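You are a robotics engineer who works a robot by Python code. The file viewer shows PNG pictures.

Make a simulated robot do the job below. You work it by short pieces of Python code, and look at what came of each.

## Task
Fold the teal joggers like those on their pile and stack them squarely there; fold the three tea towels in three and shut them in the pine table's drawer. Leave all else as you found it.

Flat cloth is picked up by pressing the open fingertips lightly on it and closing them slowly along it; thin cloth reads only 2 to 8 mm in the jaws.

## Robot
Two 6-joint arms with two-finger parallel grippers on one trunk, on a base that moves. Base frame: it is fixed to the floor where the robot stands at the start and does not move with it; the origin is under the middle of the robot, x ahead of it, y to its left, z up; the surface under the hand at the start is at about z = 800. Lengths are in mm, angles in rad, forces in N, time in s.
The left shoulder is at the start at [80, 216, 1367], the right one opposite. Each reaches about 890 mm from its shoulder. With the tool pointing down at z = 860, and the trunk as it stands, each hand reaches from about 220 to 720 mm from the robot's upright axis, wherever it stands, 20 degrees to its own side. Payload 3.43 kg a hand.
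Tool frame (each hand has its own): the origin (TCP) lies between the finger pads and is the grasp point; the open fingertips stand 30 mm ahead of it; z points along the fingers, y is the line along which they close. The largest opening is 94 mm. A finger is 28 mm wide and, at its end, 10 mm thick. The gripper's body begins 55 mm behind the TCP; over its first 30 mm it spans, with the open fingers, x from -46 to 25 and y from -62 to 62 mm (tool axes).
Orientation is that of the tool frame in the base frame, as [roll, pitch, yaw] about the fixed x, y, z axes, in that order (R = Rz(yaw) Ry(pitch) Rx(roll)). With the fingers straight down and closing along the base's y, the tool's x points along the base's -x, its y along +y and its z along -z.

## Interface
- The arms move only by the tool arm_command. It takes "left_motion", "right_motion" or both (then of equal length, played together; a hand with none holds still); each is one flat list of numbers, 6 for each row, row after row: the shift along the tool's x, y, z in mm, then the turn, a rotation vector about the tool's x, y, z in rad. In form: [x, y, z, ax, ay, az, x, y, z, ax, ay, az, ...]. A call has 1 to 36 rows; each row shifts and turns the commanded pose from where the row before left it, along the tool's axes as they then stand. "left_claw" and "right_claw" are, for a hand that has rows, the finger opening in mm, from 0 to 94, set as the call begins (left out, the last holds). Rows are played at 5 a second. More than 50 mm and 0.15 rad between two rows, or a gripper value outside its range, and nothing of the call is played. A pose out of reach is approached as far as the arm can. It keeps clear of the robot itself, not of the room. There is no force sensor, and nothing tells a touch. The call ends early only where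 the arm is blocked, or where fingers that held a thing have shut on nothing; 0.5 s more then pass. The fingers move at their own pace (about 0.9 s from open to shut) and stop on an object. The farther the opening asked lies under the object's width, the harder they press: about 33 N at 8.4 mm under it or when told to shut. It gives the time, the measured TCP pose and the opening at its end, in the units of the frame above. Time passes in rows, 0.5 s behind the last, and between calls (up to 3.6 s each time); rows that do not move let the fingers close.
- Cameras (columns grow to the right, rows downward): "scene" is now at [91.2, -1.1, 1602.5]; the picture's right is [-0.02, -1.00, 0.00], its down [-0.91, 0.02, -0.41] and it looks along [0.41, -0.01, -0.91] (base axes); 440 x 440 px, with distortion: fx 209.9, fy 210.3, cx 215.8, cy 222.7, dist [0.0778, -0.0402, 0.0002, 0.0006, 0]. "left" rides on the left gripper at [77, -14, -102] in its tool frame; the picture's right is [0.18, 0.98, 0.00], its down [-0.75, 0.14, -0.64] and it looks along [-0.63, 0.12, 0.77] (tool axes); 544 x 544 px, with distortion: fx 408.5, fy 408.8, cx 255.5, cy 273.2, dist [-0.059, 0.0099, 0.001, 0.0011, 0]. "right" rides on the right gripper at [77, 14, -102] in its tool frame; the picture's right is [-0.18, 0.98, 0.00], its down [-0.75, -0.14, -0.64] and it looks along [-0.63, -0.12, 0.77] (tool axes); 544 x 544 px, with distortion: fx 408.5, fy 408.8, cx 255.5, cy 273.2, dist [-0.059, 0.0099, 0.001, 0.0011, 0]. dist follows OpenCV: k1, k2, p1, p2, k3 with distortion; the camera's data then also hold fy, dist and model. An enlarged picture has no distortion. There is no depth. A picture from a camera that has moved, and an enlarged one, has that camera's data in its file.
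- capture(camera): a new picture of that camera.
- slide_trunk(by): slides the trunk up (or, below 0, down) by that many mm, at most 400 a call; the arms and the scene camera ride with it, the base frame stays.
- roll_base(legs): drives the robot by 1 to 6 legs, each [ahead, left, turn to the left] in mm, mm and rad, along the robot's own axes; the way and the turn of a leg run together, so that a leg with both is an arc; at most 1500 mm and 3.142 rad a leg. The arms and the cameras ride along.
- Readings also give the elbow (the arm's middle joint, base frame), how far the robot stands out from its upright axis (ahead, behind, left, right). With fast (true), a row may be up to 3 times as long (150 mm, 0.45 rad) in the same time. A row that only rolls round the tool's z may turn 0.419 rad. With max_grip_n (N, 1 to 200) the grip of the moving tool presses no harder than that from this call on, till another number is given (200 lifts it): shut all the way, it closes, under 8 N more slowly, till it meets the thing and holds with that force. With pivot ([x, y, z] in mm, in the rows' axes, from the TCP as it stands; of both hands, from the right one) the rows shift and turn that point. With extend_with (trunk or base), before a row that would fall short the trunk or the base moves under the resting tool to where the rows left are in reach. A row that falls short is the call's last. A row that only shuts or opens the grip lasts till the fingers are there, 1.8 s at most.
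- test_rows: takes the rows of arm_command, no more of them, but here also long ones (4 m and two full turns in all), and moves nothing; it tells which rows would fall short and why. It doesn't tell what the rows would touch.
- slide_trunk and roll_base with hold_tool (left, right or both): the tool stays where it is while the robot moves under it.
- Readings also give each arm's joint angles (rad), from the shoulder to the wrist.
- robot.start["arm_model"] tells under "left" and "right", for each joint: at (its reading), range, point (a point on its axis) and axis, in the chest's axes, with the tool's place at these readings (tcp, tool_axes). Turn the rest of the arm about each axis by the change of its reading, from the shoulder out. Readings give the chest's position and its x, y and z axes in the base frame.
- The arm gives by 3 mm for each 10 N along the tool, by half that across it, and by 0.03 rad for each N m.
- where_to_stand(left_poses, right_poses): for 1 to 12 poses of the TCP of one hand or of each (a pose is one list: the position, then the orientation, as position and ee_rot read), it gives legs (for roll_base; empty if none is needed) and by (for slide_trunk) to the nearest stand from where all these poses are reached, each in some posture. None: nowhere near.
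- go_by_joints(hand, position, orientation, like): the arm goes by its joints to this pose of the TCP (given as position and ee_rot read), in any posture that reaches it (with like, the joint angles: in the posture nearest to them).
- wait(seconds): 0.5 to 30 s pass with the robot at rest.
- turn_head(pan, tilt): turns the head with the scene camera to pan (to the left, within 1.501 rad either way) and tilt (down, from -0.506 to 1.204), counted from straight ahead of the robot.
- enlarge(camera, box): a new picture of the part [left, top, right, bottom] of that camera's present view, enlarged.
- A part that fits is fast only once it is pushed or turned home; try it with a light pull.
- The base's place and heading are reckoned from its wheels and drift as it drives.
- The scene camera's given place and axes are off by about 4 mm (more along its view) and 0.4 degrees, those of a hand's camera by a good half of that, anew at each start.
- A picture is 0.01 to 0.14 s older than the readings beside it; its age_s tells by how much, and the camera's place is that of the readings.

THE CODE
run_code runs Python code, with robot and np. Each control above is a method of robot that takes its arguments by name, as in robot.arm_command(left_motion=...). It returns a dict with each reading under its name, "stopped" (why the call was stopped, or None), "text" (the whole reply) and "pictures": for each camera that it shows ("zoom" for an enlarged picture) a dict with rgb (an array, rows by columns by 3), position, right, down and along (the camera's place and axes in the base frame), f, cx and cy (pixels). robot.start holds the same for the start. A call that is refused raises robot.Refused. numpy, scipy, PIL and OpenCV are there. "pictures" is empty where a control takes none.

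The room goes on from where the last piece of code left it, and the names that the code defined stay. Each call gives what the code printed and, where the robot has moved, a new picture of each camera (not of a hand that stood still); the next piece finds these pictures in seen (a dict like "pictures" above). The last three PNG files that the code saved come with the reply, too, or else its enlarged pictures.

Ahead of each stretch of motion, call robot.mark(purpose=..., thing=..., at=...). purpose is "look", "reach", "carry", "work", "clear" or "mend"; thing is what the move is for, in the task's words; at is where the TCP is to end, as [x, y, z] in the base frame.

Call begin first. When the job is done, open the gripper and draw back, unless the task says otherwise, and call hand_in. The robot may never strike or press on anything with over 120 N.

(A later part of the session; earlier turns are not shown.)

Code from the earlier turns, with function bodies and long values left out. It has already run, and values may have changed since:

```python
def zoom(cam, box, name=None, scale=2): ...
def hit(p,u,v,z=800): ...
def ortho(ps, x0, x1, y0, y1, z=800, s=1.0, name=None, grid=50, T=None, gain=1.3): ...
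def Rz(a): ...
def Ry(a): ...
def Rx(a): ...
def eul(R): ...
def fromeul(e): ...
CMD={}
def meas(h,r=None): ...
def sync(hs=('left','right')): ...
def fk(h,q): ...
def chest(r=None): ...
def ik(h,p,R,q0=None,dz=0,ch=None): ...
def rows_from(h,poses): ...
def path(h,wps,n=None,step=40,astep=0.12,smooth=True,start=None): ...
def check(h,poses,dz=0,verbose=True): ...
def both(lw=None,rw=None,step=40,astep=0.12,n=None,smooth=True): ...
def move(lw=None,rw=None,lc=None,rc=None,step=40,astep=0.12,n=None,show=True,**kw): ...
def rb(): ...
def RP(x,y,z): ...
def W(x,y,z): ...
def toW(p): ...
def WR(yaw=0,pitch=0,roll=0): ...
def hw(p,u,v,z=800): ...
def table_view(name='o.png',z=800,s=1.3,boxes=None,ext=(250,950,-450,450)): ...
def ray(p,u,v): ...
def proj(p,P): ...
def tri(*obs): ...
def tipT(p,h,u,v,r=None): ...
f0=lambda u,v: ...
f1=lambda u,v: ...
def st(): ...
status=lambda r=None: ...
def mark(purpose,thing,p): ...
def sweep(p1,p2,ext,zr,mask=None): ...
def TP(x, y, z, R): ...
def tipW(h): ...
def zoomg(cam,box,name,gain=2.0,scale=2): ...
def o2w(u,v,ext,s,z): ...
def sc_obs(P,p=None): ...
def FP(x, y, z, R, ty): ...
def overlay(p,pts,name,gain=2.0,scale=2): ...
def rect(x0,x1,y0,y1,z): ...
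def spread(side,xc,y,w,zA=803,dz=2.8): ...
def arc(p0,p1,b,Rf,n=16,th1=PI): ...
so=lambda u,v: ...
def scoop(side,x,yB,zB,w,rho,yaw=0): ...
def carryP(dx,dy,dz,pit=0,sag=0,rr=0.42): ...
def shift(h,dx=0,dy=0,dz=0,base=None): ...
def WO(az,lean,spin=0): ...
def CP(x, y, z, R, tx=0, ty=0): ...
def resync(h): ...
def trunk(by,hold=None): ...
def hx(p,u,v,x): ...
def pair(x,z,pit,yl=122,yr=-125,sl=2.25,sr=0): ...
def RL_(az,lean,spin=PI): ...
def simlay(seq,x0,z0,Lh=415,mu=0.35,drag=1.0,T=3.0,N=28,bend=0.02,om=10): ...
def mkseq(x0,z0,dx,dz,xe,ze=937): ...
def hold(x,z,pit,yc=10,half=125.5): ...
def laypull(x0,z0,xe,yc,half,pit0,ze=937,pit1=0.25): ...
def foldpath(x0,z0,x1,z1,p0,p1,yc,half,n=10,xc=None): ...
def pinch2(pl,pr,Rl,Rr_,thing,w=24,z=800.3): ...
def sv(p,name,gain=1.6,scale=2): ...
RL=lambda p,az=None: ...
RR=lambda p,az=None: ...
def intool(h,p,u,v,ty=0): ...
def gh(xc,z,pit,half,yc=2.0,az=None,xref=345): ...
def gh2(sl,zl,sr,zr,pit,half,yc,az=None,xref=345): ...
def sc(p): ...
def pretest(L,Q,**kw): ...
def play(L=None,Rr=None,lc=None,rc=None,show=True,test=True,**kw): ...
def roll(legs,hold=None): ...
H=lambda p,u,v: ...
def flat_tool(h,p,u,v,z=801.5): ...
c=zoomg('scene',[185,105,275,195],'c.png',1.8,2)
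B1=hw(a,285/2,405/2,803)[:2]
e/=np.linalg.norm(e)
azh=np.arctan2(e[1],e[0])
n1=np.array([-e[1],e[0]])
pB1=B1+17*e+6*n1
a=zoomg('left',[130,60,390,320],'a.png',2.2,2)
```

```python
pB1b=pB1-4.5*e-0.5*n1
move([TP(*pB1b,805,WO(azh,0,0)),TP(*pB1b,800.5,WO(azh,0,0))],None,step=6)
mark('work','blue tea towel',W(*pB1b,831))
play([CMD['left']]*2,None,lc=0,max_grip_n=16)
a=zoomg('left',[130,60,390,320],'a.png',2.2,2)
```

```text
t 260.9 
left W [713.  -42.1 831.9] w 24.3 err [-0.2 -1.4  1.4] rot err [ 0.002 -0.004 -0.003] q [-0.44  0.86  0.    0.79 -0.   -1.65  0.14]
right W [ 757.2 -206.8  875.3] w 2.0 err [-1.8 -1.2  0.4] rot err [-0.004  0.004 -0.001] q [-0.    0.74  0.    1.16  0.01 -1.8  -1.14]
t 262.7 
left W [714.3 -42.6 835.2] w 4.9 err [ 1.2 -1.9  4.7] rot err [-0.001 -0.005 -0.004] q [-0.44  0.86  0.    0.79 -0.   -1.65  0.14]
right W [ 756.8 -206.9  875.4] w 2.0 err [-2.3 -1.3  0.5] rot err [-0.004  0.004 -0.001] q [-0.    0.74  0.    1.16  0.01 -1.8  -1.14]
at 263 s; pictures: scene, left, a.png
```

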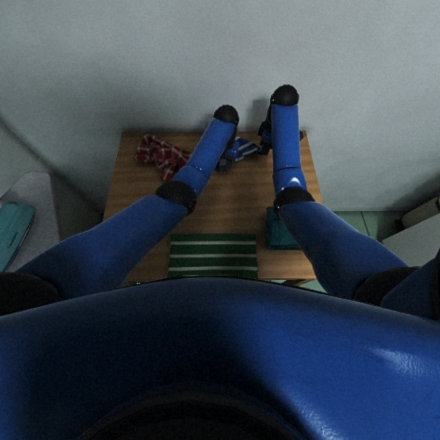

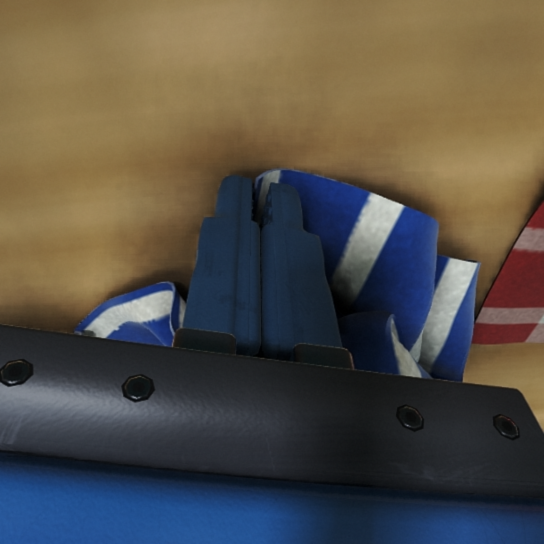

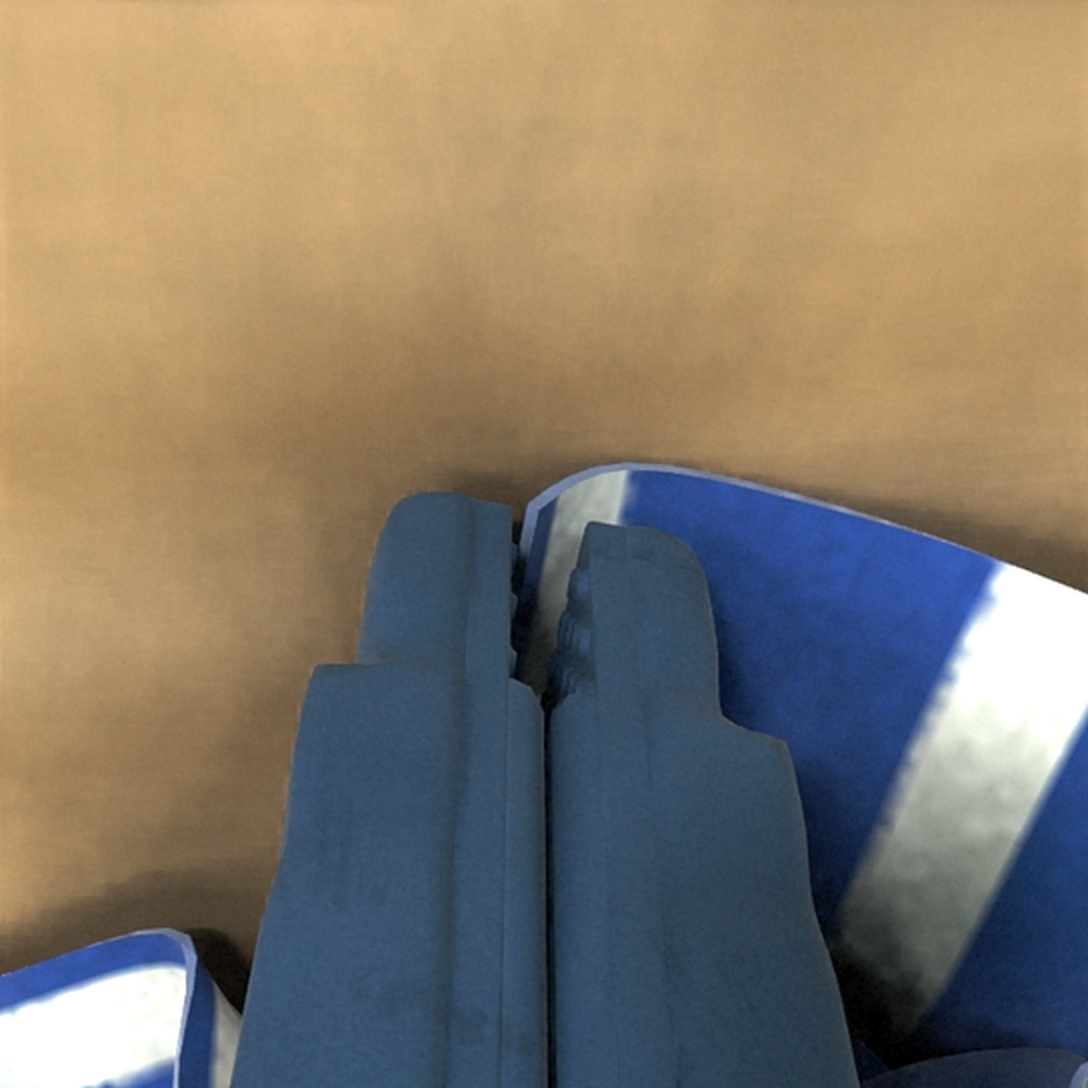

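```python
play([shift('left',dz=1.5),shift('left',dz=2.5),shift('left',dz=2.5)],None,lc=0,max_grip_n=28)
a=zoomg('left',[170,110,350,290],'a.png',2.4,2); b=zoomg('right',[300,200,544,380],'b.png',2.2,2)
```

```text
t 263.4 
left W [714.4 -41.3 836.7] w 1.8 err [ 1.3 -0.6  3.7] rot err [-0.     0.    -0.003] q [-0.44  0.87  0.    0.79  0.   -1.66  0.14]
right W [ 757.  -206.4  875.5] w 2.0 err [-2.1 -0.8  0.6] rot err [-0.004  0.004 -0.001] q [-0.    0.74  0.    1.16  0.01 -1.8  -1.14]
at 264 s; pictures: scene, left, a.png, b.png
```

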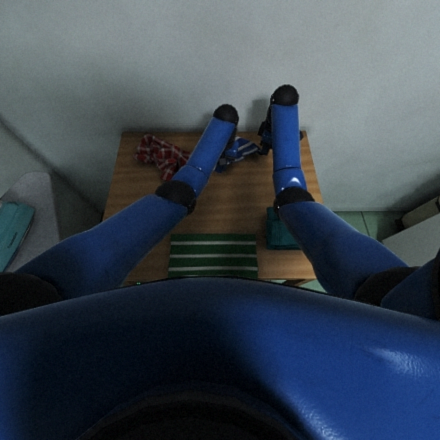

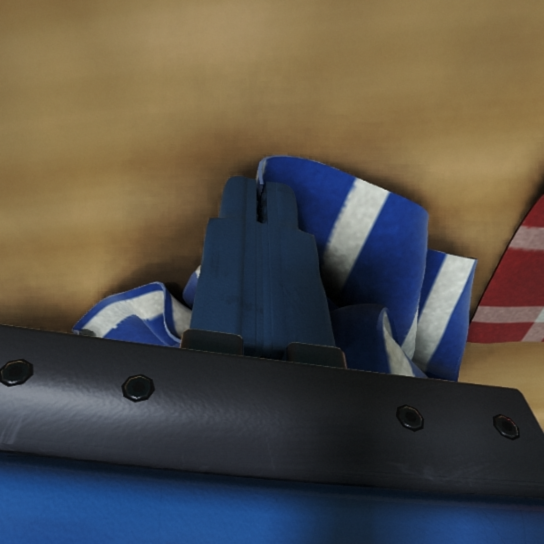

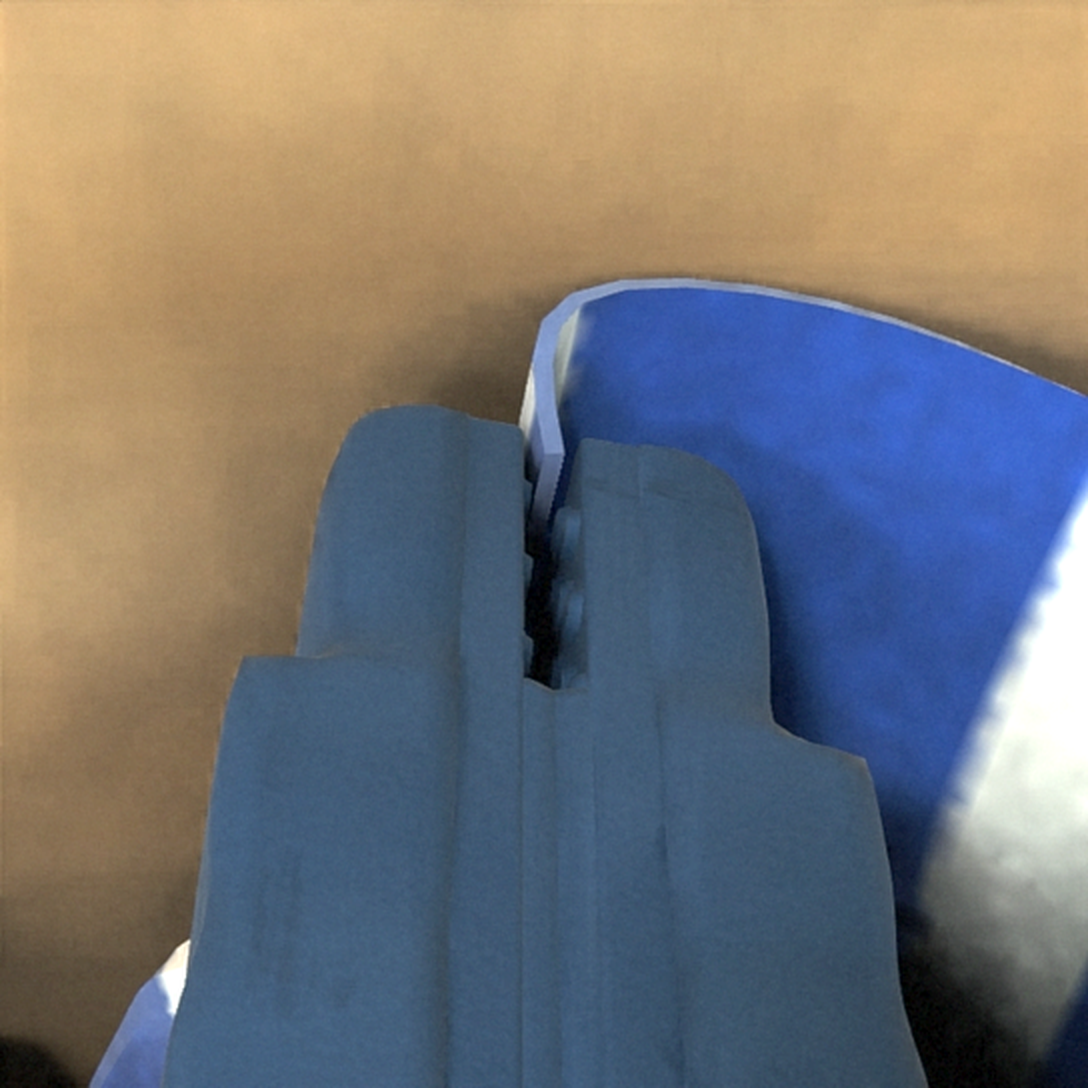

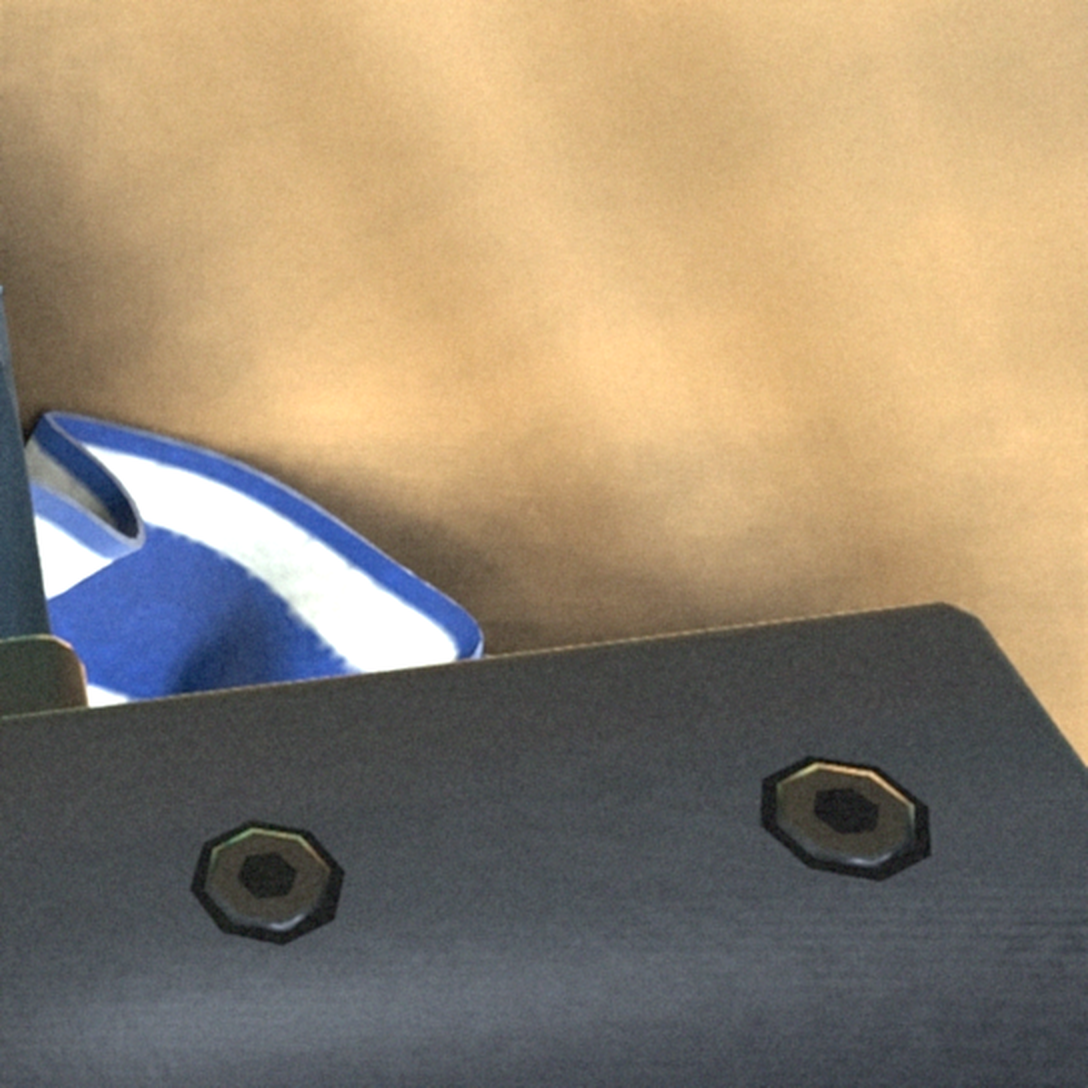

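```python
hl,hr=hold(665,1010,0.5,-62,122)
lw=[TP(706,-36,835,WO(-0.3,0.08,-0.15)),TP(685,15,905,WO(-0.15,0.25,-0.85)),hl]
rw=[TP(755,-203,868,WO(0.2,0.15,1.0)),TP(712,-195,925,WO(0.1,0.3,1.3)),hr]
mark('work','blue tea towel',hr[0]+[0,0,190])
move(lw,rw,lc=0,rc=0,step=32,astep=0.14,max_grip_n=30)
trunk(190); st()
c=zoomg('scene',[160,100,290,230],'c.png',1.8,2)
a=zoomg('left',[0,0,544,400],'a.png',1.8,2); b=zoomg('right',[0,0,544,400],'b.png',1.8,2)
```

```text
unreachable left 8 [672. -53. 987.] 3.7 [-0.39  0.56  0.    1.82 -0.16 -2.01 -1.  ]
  unreachable left 9 [ 669.  -44. 1005.] 7.5 [-0.39  0.55  0.    1.89 -0.18 -2.01 -1.12]
  unreachable left 10 [ 667.  -36. 1021.] 10.3 [-0.39  0.54  0.    1.95 -0.19 -2.01 -1.23]
  unreachable left 11 [ 665.  -29. 1036.] 12.7 [-0.38  0.53  0.    2.01 -0.2  -2.01 -1.34]
Traceback (most recent call last):
  File "code130", line 5, in <module>
    move(lw,rw,lc=0,rc=0,step=32,astep=0.14,max_grip_n=30)
    ~~~~^^^^^^^^^^^^^^^^^^^^^^^^^^^^^^^^^^^^^^^^^^^^^^^^^^
  File "code4", line 96, in move
    if P and check(h,P)[0]>4: raise RuntimeError('not reachable')
                              ^^^^^^^^^^^^^^^^^^^^^^^^^^^^^^^^^^^
RuntimeError: not reachable
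at 264 s; pictures: none, as the robot has not moved
```

```python
hl,hr=hold(675,1005,0.65,-62,122)
lw=[TP(706,-36,835,WO(-0.3,0.1,-0.15)),TP(688,15,905,WO(-0.15,0.35,-0.85)),hl]
rw=[TP(755,-203,868,WO(0.2,0.18,1.0)),TP(715,-195,925,WO(0.1,0.38,1.3)),hr]
mark('work','blue tea towel',hr[0]+[0,0,190])
move(lw,rw,lc=0,rc=0,step=32,astep=0.14,max_grip_n=30)
trunk(190); st()
c=zoomg('scene',[160,100,290,230],'c.png',1.8,2)
a=zoomg('left',[0,0,544,400],'a.png',1.8,2); b=zoomg('right',[0,0,544,400],'b.png',1.8,2)
```

```text
t 266.8 
left W [ 656.7   58.7 1029.1] w 1.8 err [-0.1 -1.3  0.2] rot err [-0.002 -0.     0.002] q [-0.4   0.48  0.    2.05 -0.25 -1.91 -1.33]
right W [ 655.1 -184.8 1028.9] w 2.0 err [-1.7 -0.8  0. ] rot err [ 0.002 -0.001 -0.   ] q [-0.07  0.41  0.    2.18 -0.05 -1.94 -1.52]
chest z 1447.5
t 270.2 
left W [ 656.8   58.8 1218.5] w 1.8 err [-0.3 -1.   0.7] rot err [0. 0. 0.] q [-0.4   0.48  0.    2.05 -0.25 -1.91 -1.33]
right W [ 655.5 -185.4 1218.4] w 2.0 err [-0.3 -1.   0.7] rot err [0. 0. 0.] q [-0.07  0.42  0.    2.17 -0.05 -1.94 -1.52]
at 273 s; pictures: scene, right, left, c.png, a.png, b.png
```

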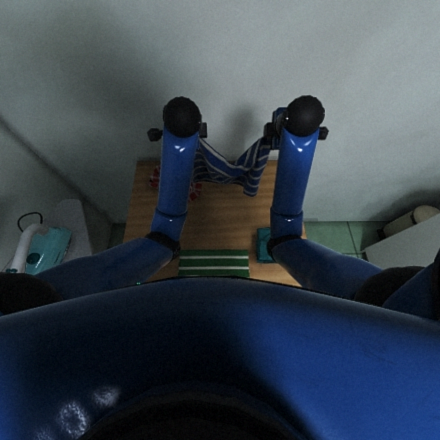

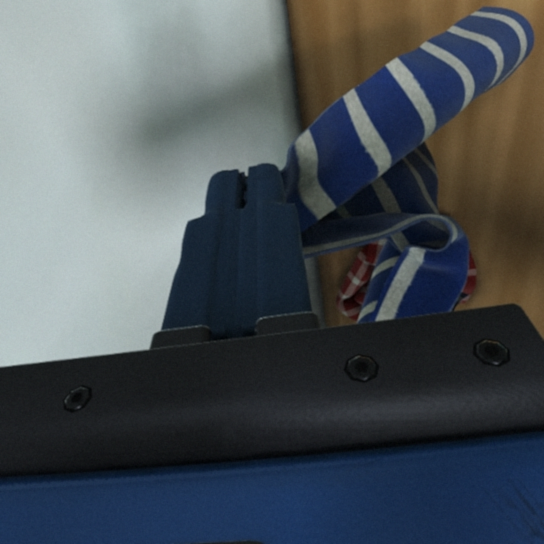

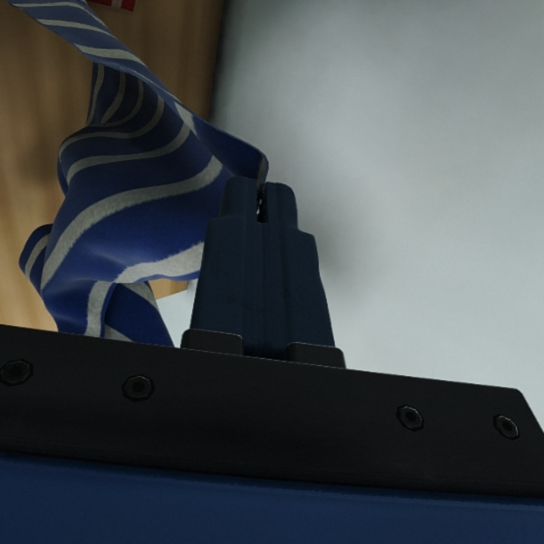

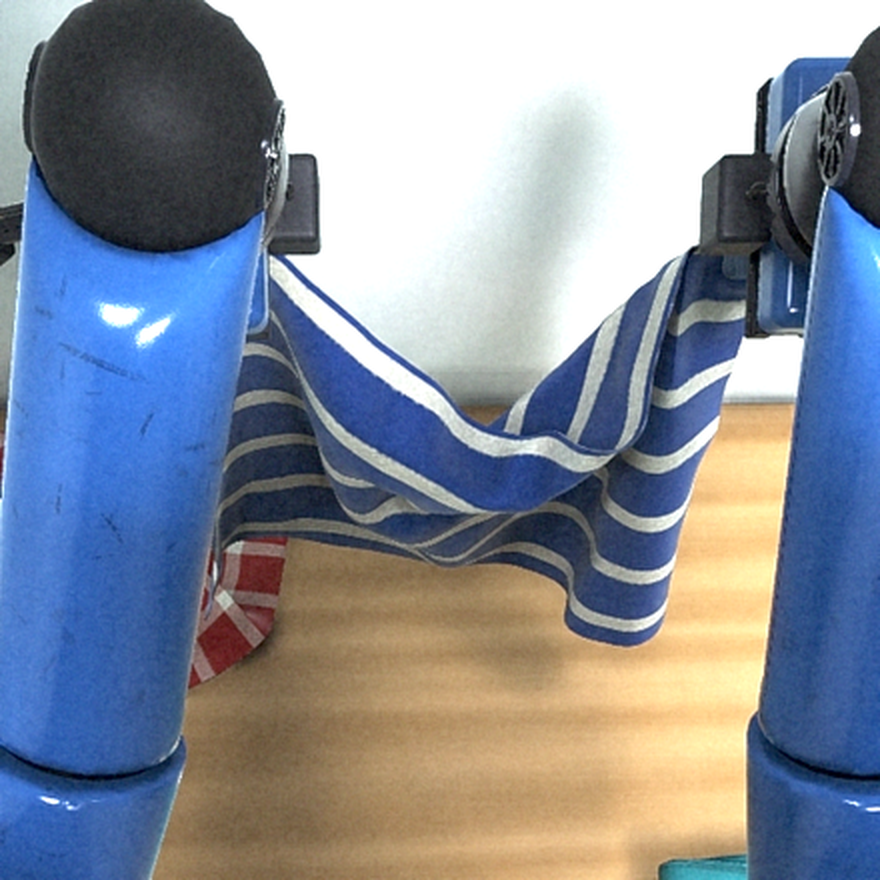

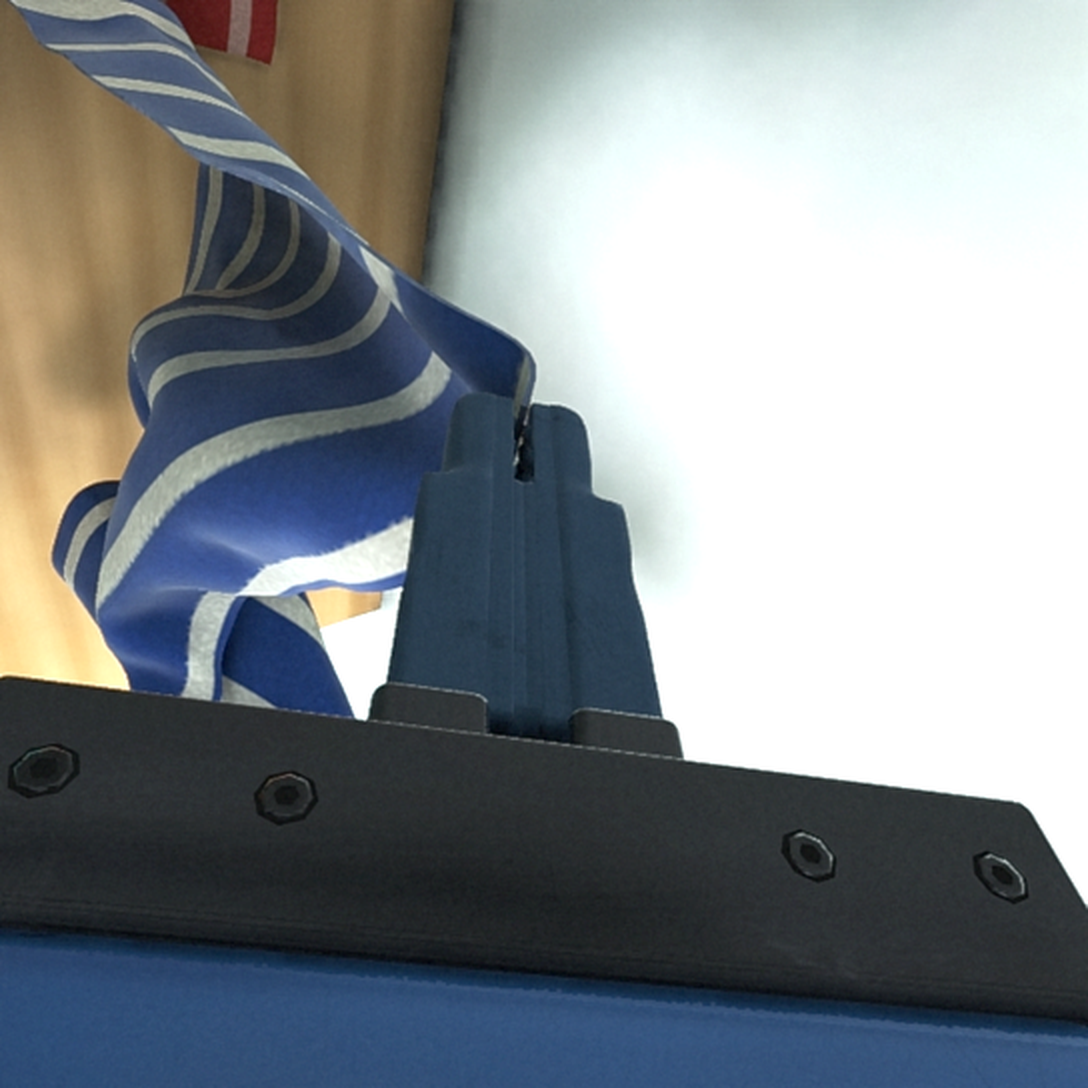

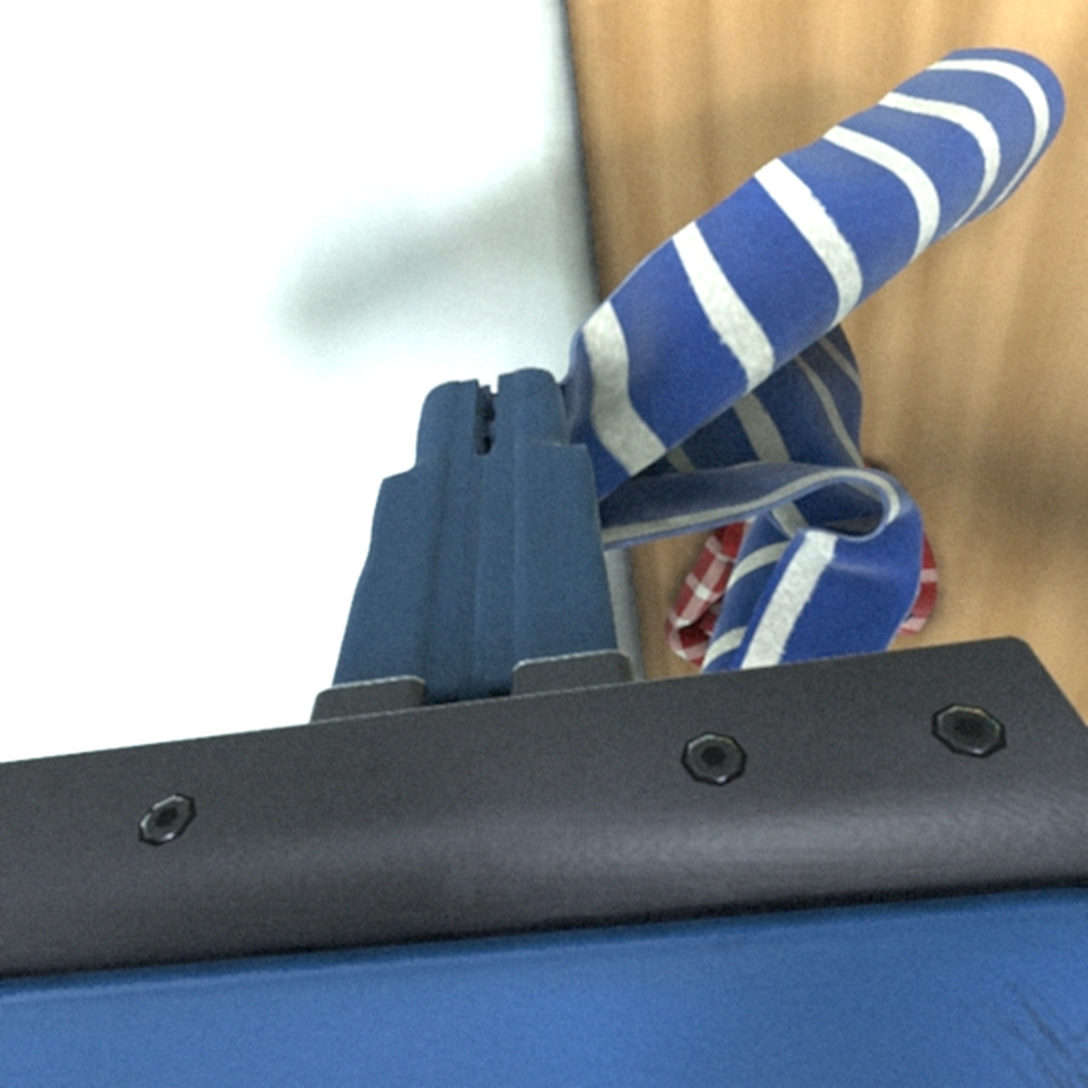

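```python
AZ3=0.45; f3=np.array([np.cos(AZ3),np.sin(AZ3)]); l3=np.array([-np.sin(AZ3),np.cos(AZ3)])
SR=np.array([729.,32.])
def h3(s,z,pit,sp):
    pr=SR+s*f3; pl=pr+sp*l3
    return TP(*pl,z,RL(pit,AZ3)),TP(*pr,z,RR(pit,AZ3))
for args in [(0,1132,0.7,400),(0,1132,0.5,400),(-60,1102,0.6,400),(-140,995,0.45,400),(-278,814,0.25,400),(-278,814,0.5,400)]:
    L_,R_=h3(*args); print(args,toW(L_[0]+30*L_[1][:,2]).round(),toW(R_[0]+30*R_[1][:,2]).round(),[(round(e,1),q.round(2)) for e,q in (check('left',[L_]),check('right',[R_]))])
    q,e,pts=ik('left',*L_); print('   left elbow',toW(np.array(pts[4])).round(),toW(np.array(pts[3])).round())
# hem length from the picture: hem points between the hands
print(tri(H(c,560,435),H(a,240,598),H(b,805,532)))
print('bottom',tri(H(c,640,644),H(b,1050,70)))
```

```text
(0, 1132, 0.7, 400) [ 555.  392. 1132.] [ 729.   32. 1132.] [(np.float64(0.0), array([ 0.38,  0.07,  0.  ,  2.4 , -0.04, -1.76, -1.53])), (np.float64(0.0), array([-0.39,  0.49,  0.  ,  1.75,  0.04, -1.54, -1.62]))]
   left elbow [ 293.  274. 1144.] [ 207.  239. 1088.]
  unreachable left 0 [ 642.  314. 1158.] 2.1 [ 0.39  0.21  0.    2.31 -0.03 -2.01 -1.54]
(0, 1132, 0.5, 400) [ 555.  392. 1132.] [ 729.   32. 1132.] [(np.float64(2.1), array([ 0.39,  0.21,  0.  ,  2.31, -0.03, -2.01, -1.54])), (np.float64(0.0), array([-0.39,  0.62,  0.  ,  1.61,  0.03, -1.73, -1.61]))]
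   left elbow [ 336.  294. 1161.] [ 253.  259. 1101.]
(-60, 1102, 0.6, 400) [ 501.  366. 1102.] [ 675.    6. 1102.] [(np.float64(0.0), array([ 0.38, -0.08,  0.  ,  2.49, -0.04, -1.81, -1.52])), (np.float64(0.0), array([-0.38,  0.37,  0.  ,  1.89,  0.04, -1.66, -1.62]))]
   left elbow [ 248.  255. 1135.] [ 160.  219. 1083.]
(-140, 995, 0.45, 400) [429. 331. 995.] [603. -29. 995.] [(np.float64(0.0), array([ 0.36, -0.39,  0.  ,  2.42, -0.04, -1.59, -1.49])), (np.float64(0.0), array([-0.37,  0.13,  0.  ,  1.92,  0.03, -1.6 , -1.63]))]
   left elbow [ 156.  218. 1110.] [  56.  180. 1098.]
(-278, 814, 0.25, 400) [305. 271. 814.] [479. -89. 814.] [(np.float64(0.0), array([ 0.28, -0.68,  0.  ,  2.04, -0.04, -1.12, -1.4 ])), (np.float64(0.0), array([-0.35, -0.17,  0.  ,  1.73,  0.02, -1.3 , -1.67]))]
   left elbow [  50.  186. 1085.] [ -39.  159. 1142.]
(-278, 814, 0.5, 400) [305. 271. 814.] [479. -89. 814.] [(np.float64(0.0), array([ 0.12, -0.79,  0.  ,  2.  , -0.23, -0.75, -1.11])), (np.float64(0.0), array([-0.33, -0.31,  0.  ,  1.77,  0.07, -0.97, -1.71]))]
   left elbow [   3.  198. 1096.] [ -79.  188. 1167.]
(array([ 662. ,  -89.5, 1072.3]), [12.6, 10.1, 8.3])
bottom (array([ 643.6, -177.6,  883.7]), [4.0, 4.0])
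at 273 s; pictures: none, as the robot has not moved
```

```python
w=h3(0,1175,0.68,350)
mark('carry','blue tea towel',w[1][0])
move([w[0]],[w[1]],step=38,astep=0.1)
c=zoomg('scene',[120,100,250,230],'c.png',1.8,2)
a=zoomg('left',[0,0,544,400],'a.png',1.8,2); b=zoomg('right',[0,0,544,400],'b.png',1.8,2)
```

```text
t 276.8 
left W [ 560.   338.2 1200.5] w 1.8 err [ 0.2 -0.8  2.2] rot err [ 0.004  0.    -0.003] q [ 0.22  0.21  0.    2.42 -0.15 -1.96 -1.46]
right W [ 710.9   22.8 1199.1] w 2.0 err [-1.1 -1.   0.8] rot err [-0.003  0.001  0.001] q [-0.39  0.56  0.    1.79  0.04 -1.67 -1.61]
at 279 s; pictures: scene, right, left, c.png, a.png, b.png
```

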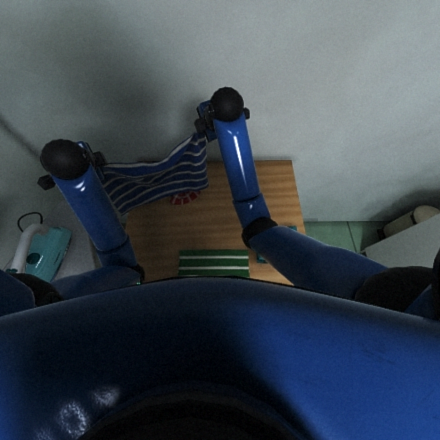

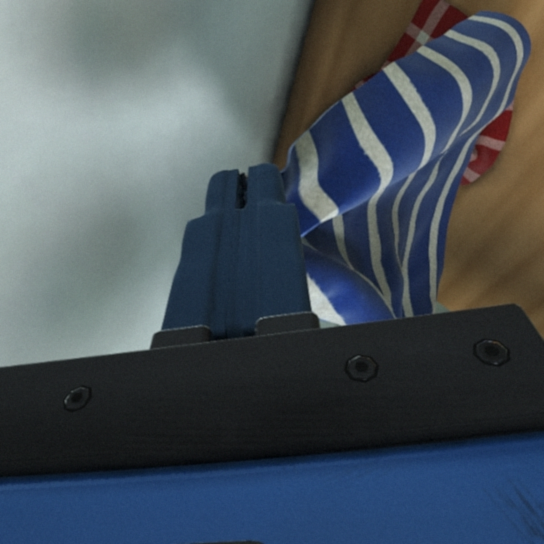

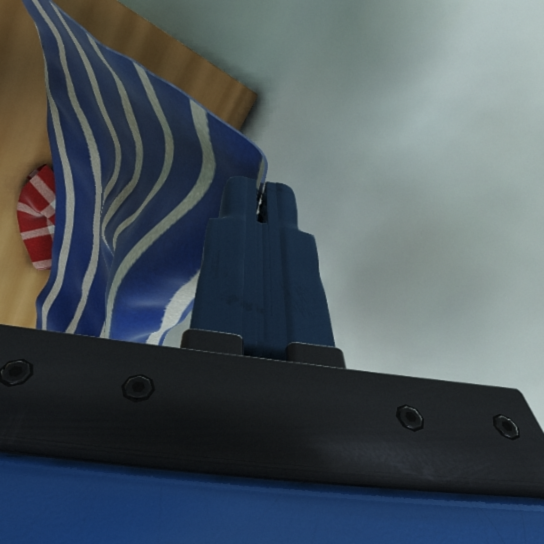

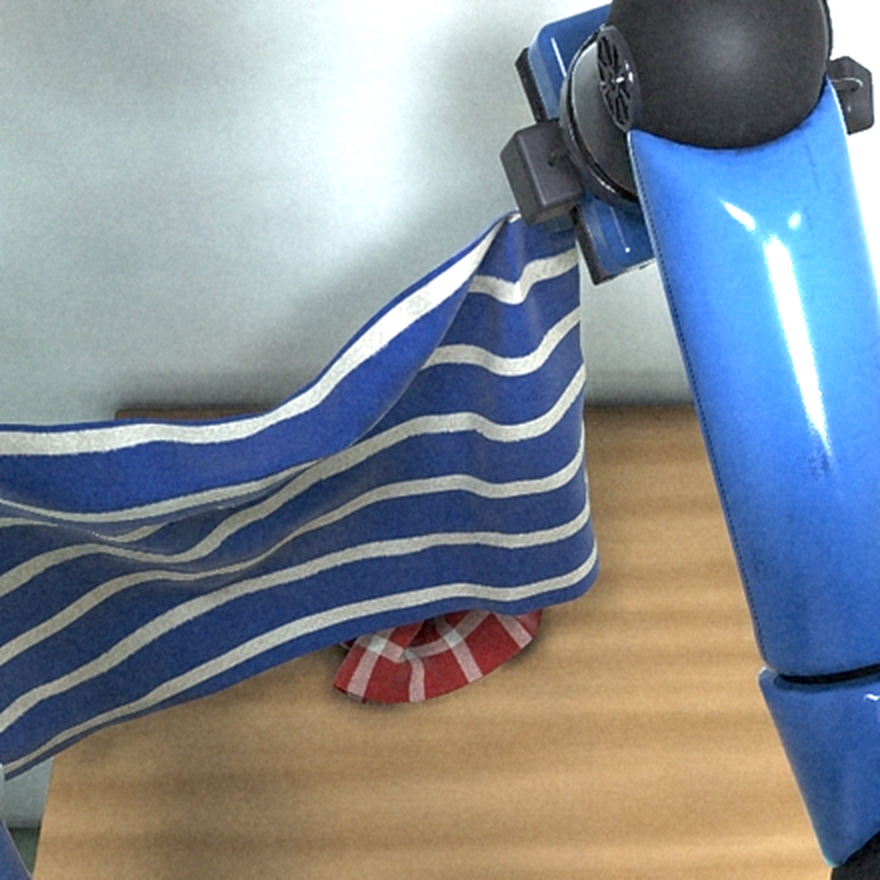

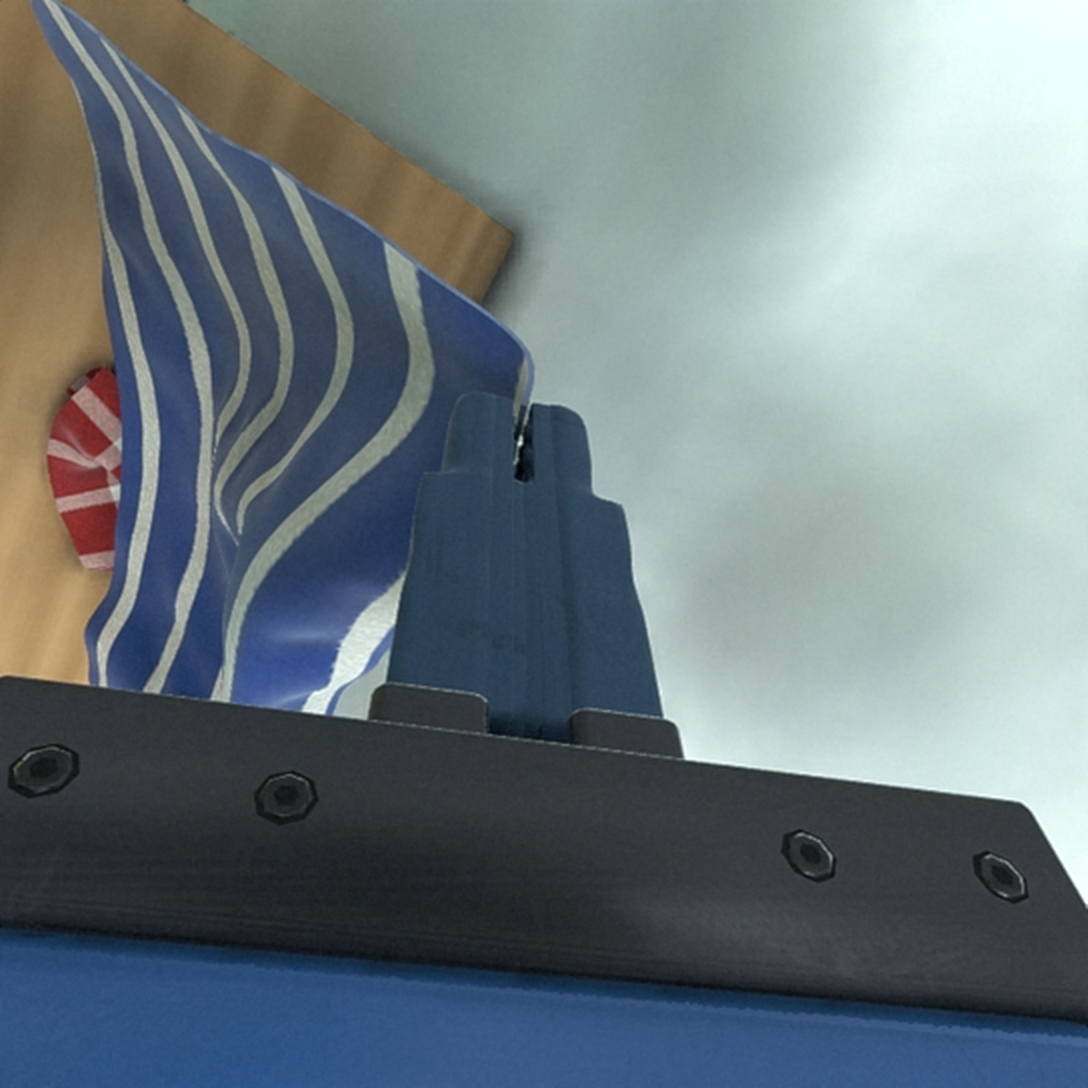

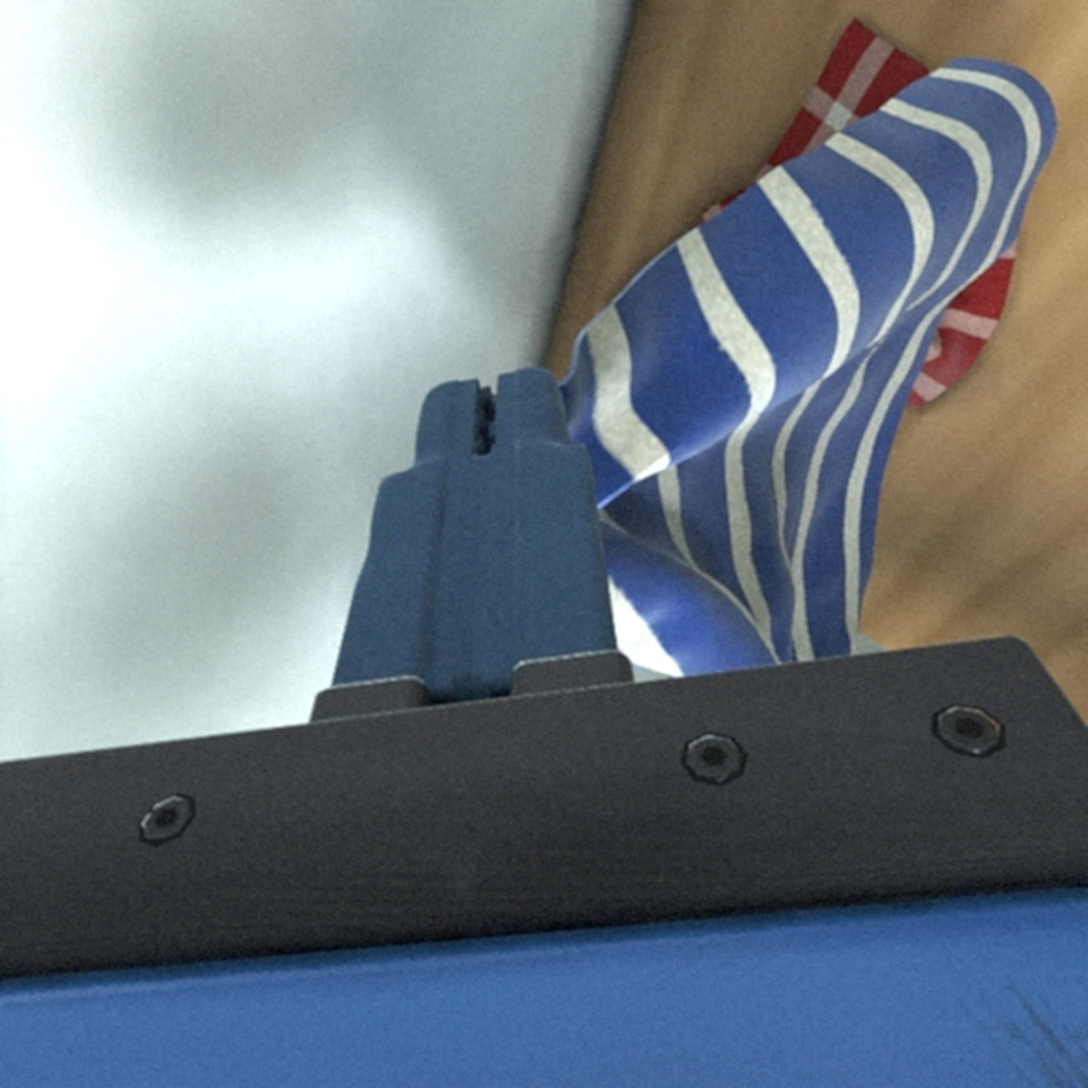

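```python
def h3(s,z,pit,sp,rho=0.55,rhol=0):
    pr=SR+s*f3; pl=pr+sp*l3
    return TP(*pl,z,RL(pit,AZ3)@Ry(rhol)),TP(*pr,z,RR(pit,AZ3)@Ry(rho))
for args in [(0,1165,0.68,390),(-60,1102,0.6,400),(-140,995,0.45,400),(-278,814,0.25,400)]:
    L_,R_=h3(*args); print([(round(e,1),q.round(2)) for e,q in (check('left',[L_]),check('right',[R_]))])
w=h3(0,1165,0.68,388)
move([w[0]],[w[1]],step=20,astep=0.1)
c=zoomg('scene',[120,100,250,230],'c.png',1.8,2)
b=zoomg('right',[0,0,544,400],'b.png',1.8,2)
```

```text
[(np.float64(0.0), array([ 0.35,  0.17,  0.  ,  2.43, -0.06, -1.91, -1.52])), (np.float64(0.0), array([-0.63,  0.58,  0.  ,  1.62, -0.66, -1.61, -1.42]))]
[(np.float64(0.0), array([ 0.38, -0.08,  0.  ,  2.49, -0.04, -1.81, -1.52])), (np.float64(0.0), array([-0.65,  0.4 ,  0.  ,  1.74, -0.66, -1.64, -1.41]))]
[(np.float64(0.0), array([ 0.36, -0.38,  0.  ,  2.42, -0.04, -1.59, -1.49])), (np.float64(0.0), array([-0.68,  0.17,  0.  ,  1.76, -0.64, -1.62, -1.34]))]
[(np.float64(0.0), array([ 0.28, -0.68,  0.  ,  2.04, -0.04, -1.12, -1.4 ])), (np.float64(0.0), array([-0.75, -0.1 ,  0.  ,  1.55, -0.6 , -1.43, -1.11]))]
t 281.0 
left W [ 543.4  373.  1190. ] w 1.8 err [ 0.1 -0.1  1.7] rot err [ 0.002  0.002 -0.003] q [ 0.34  0.17  0.    2.43 -0.07 -1.92 -1.52]
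right W [ 706.9   38.3 1186. ] w 2.0 err [-0.8 -0.9  1.1] rot err [-0.003  0.004 -0.002] q [-0.63  0.58  0.    1.62 -0.66 -1.62 -1.42]
at 283 s; pictures: scene, right, left, c.png, b.png
```

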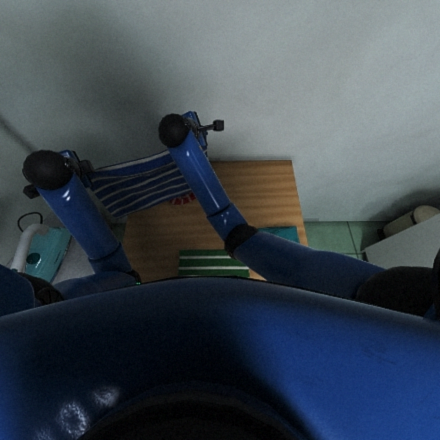

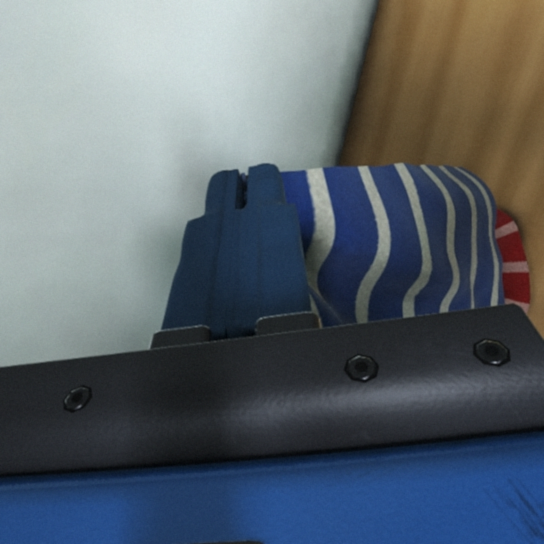

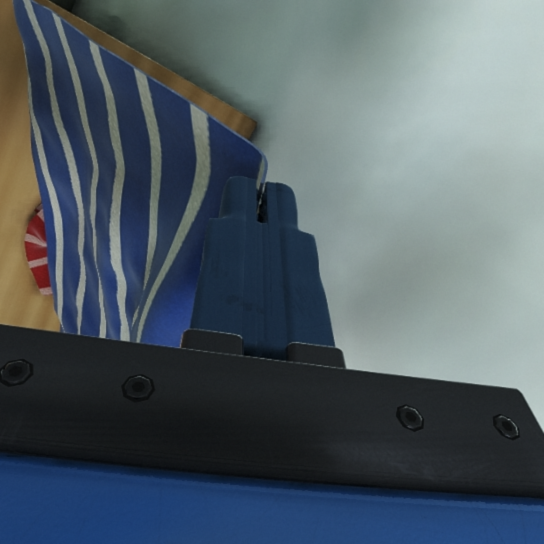

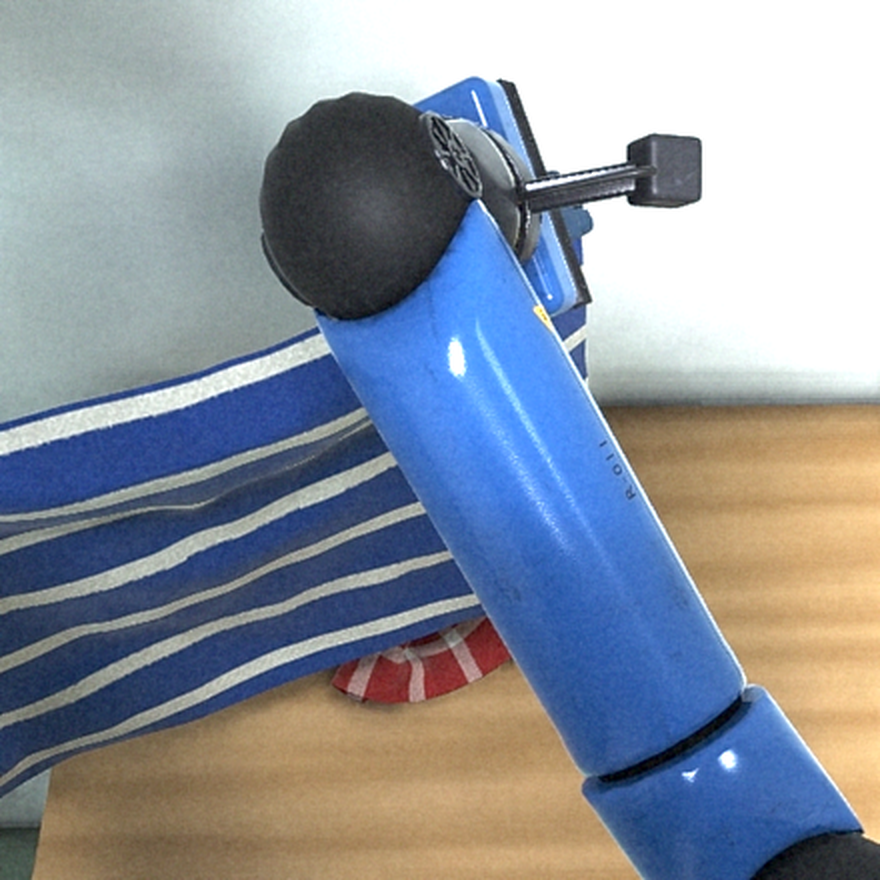

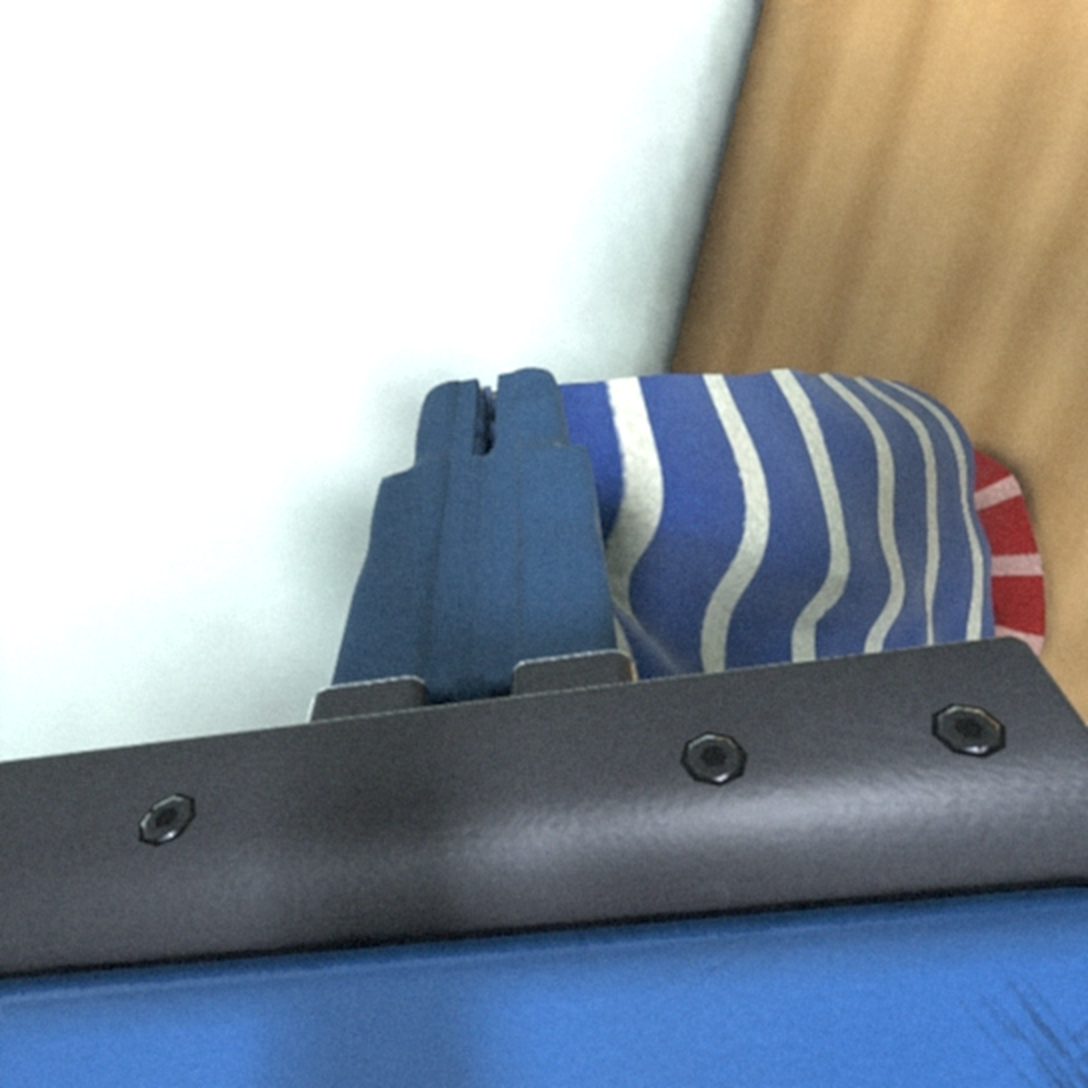

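```python
b=zoomg('right',[250,120,520,330],'b.png',2.0,2)
a=zoomg('left',[0,0,300,360],'a.png',2.0,2)
c=zoomg('scene',[70,90,250,270],'c.png',1.8,2)
```

```text
at 283 s; pictures: b.png, a.png, c.png
```

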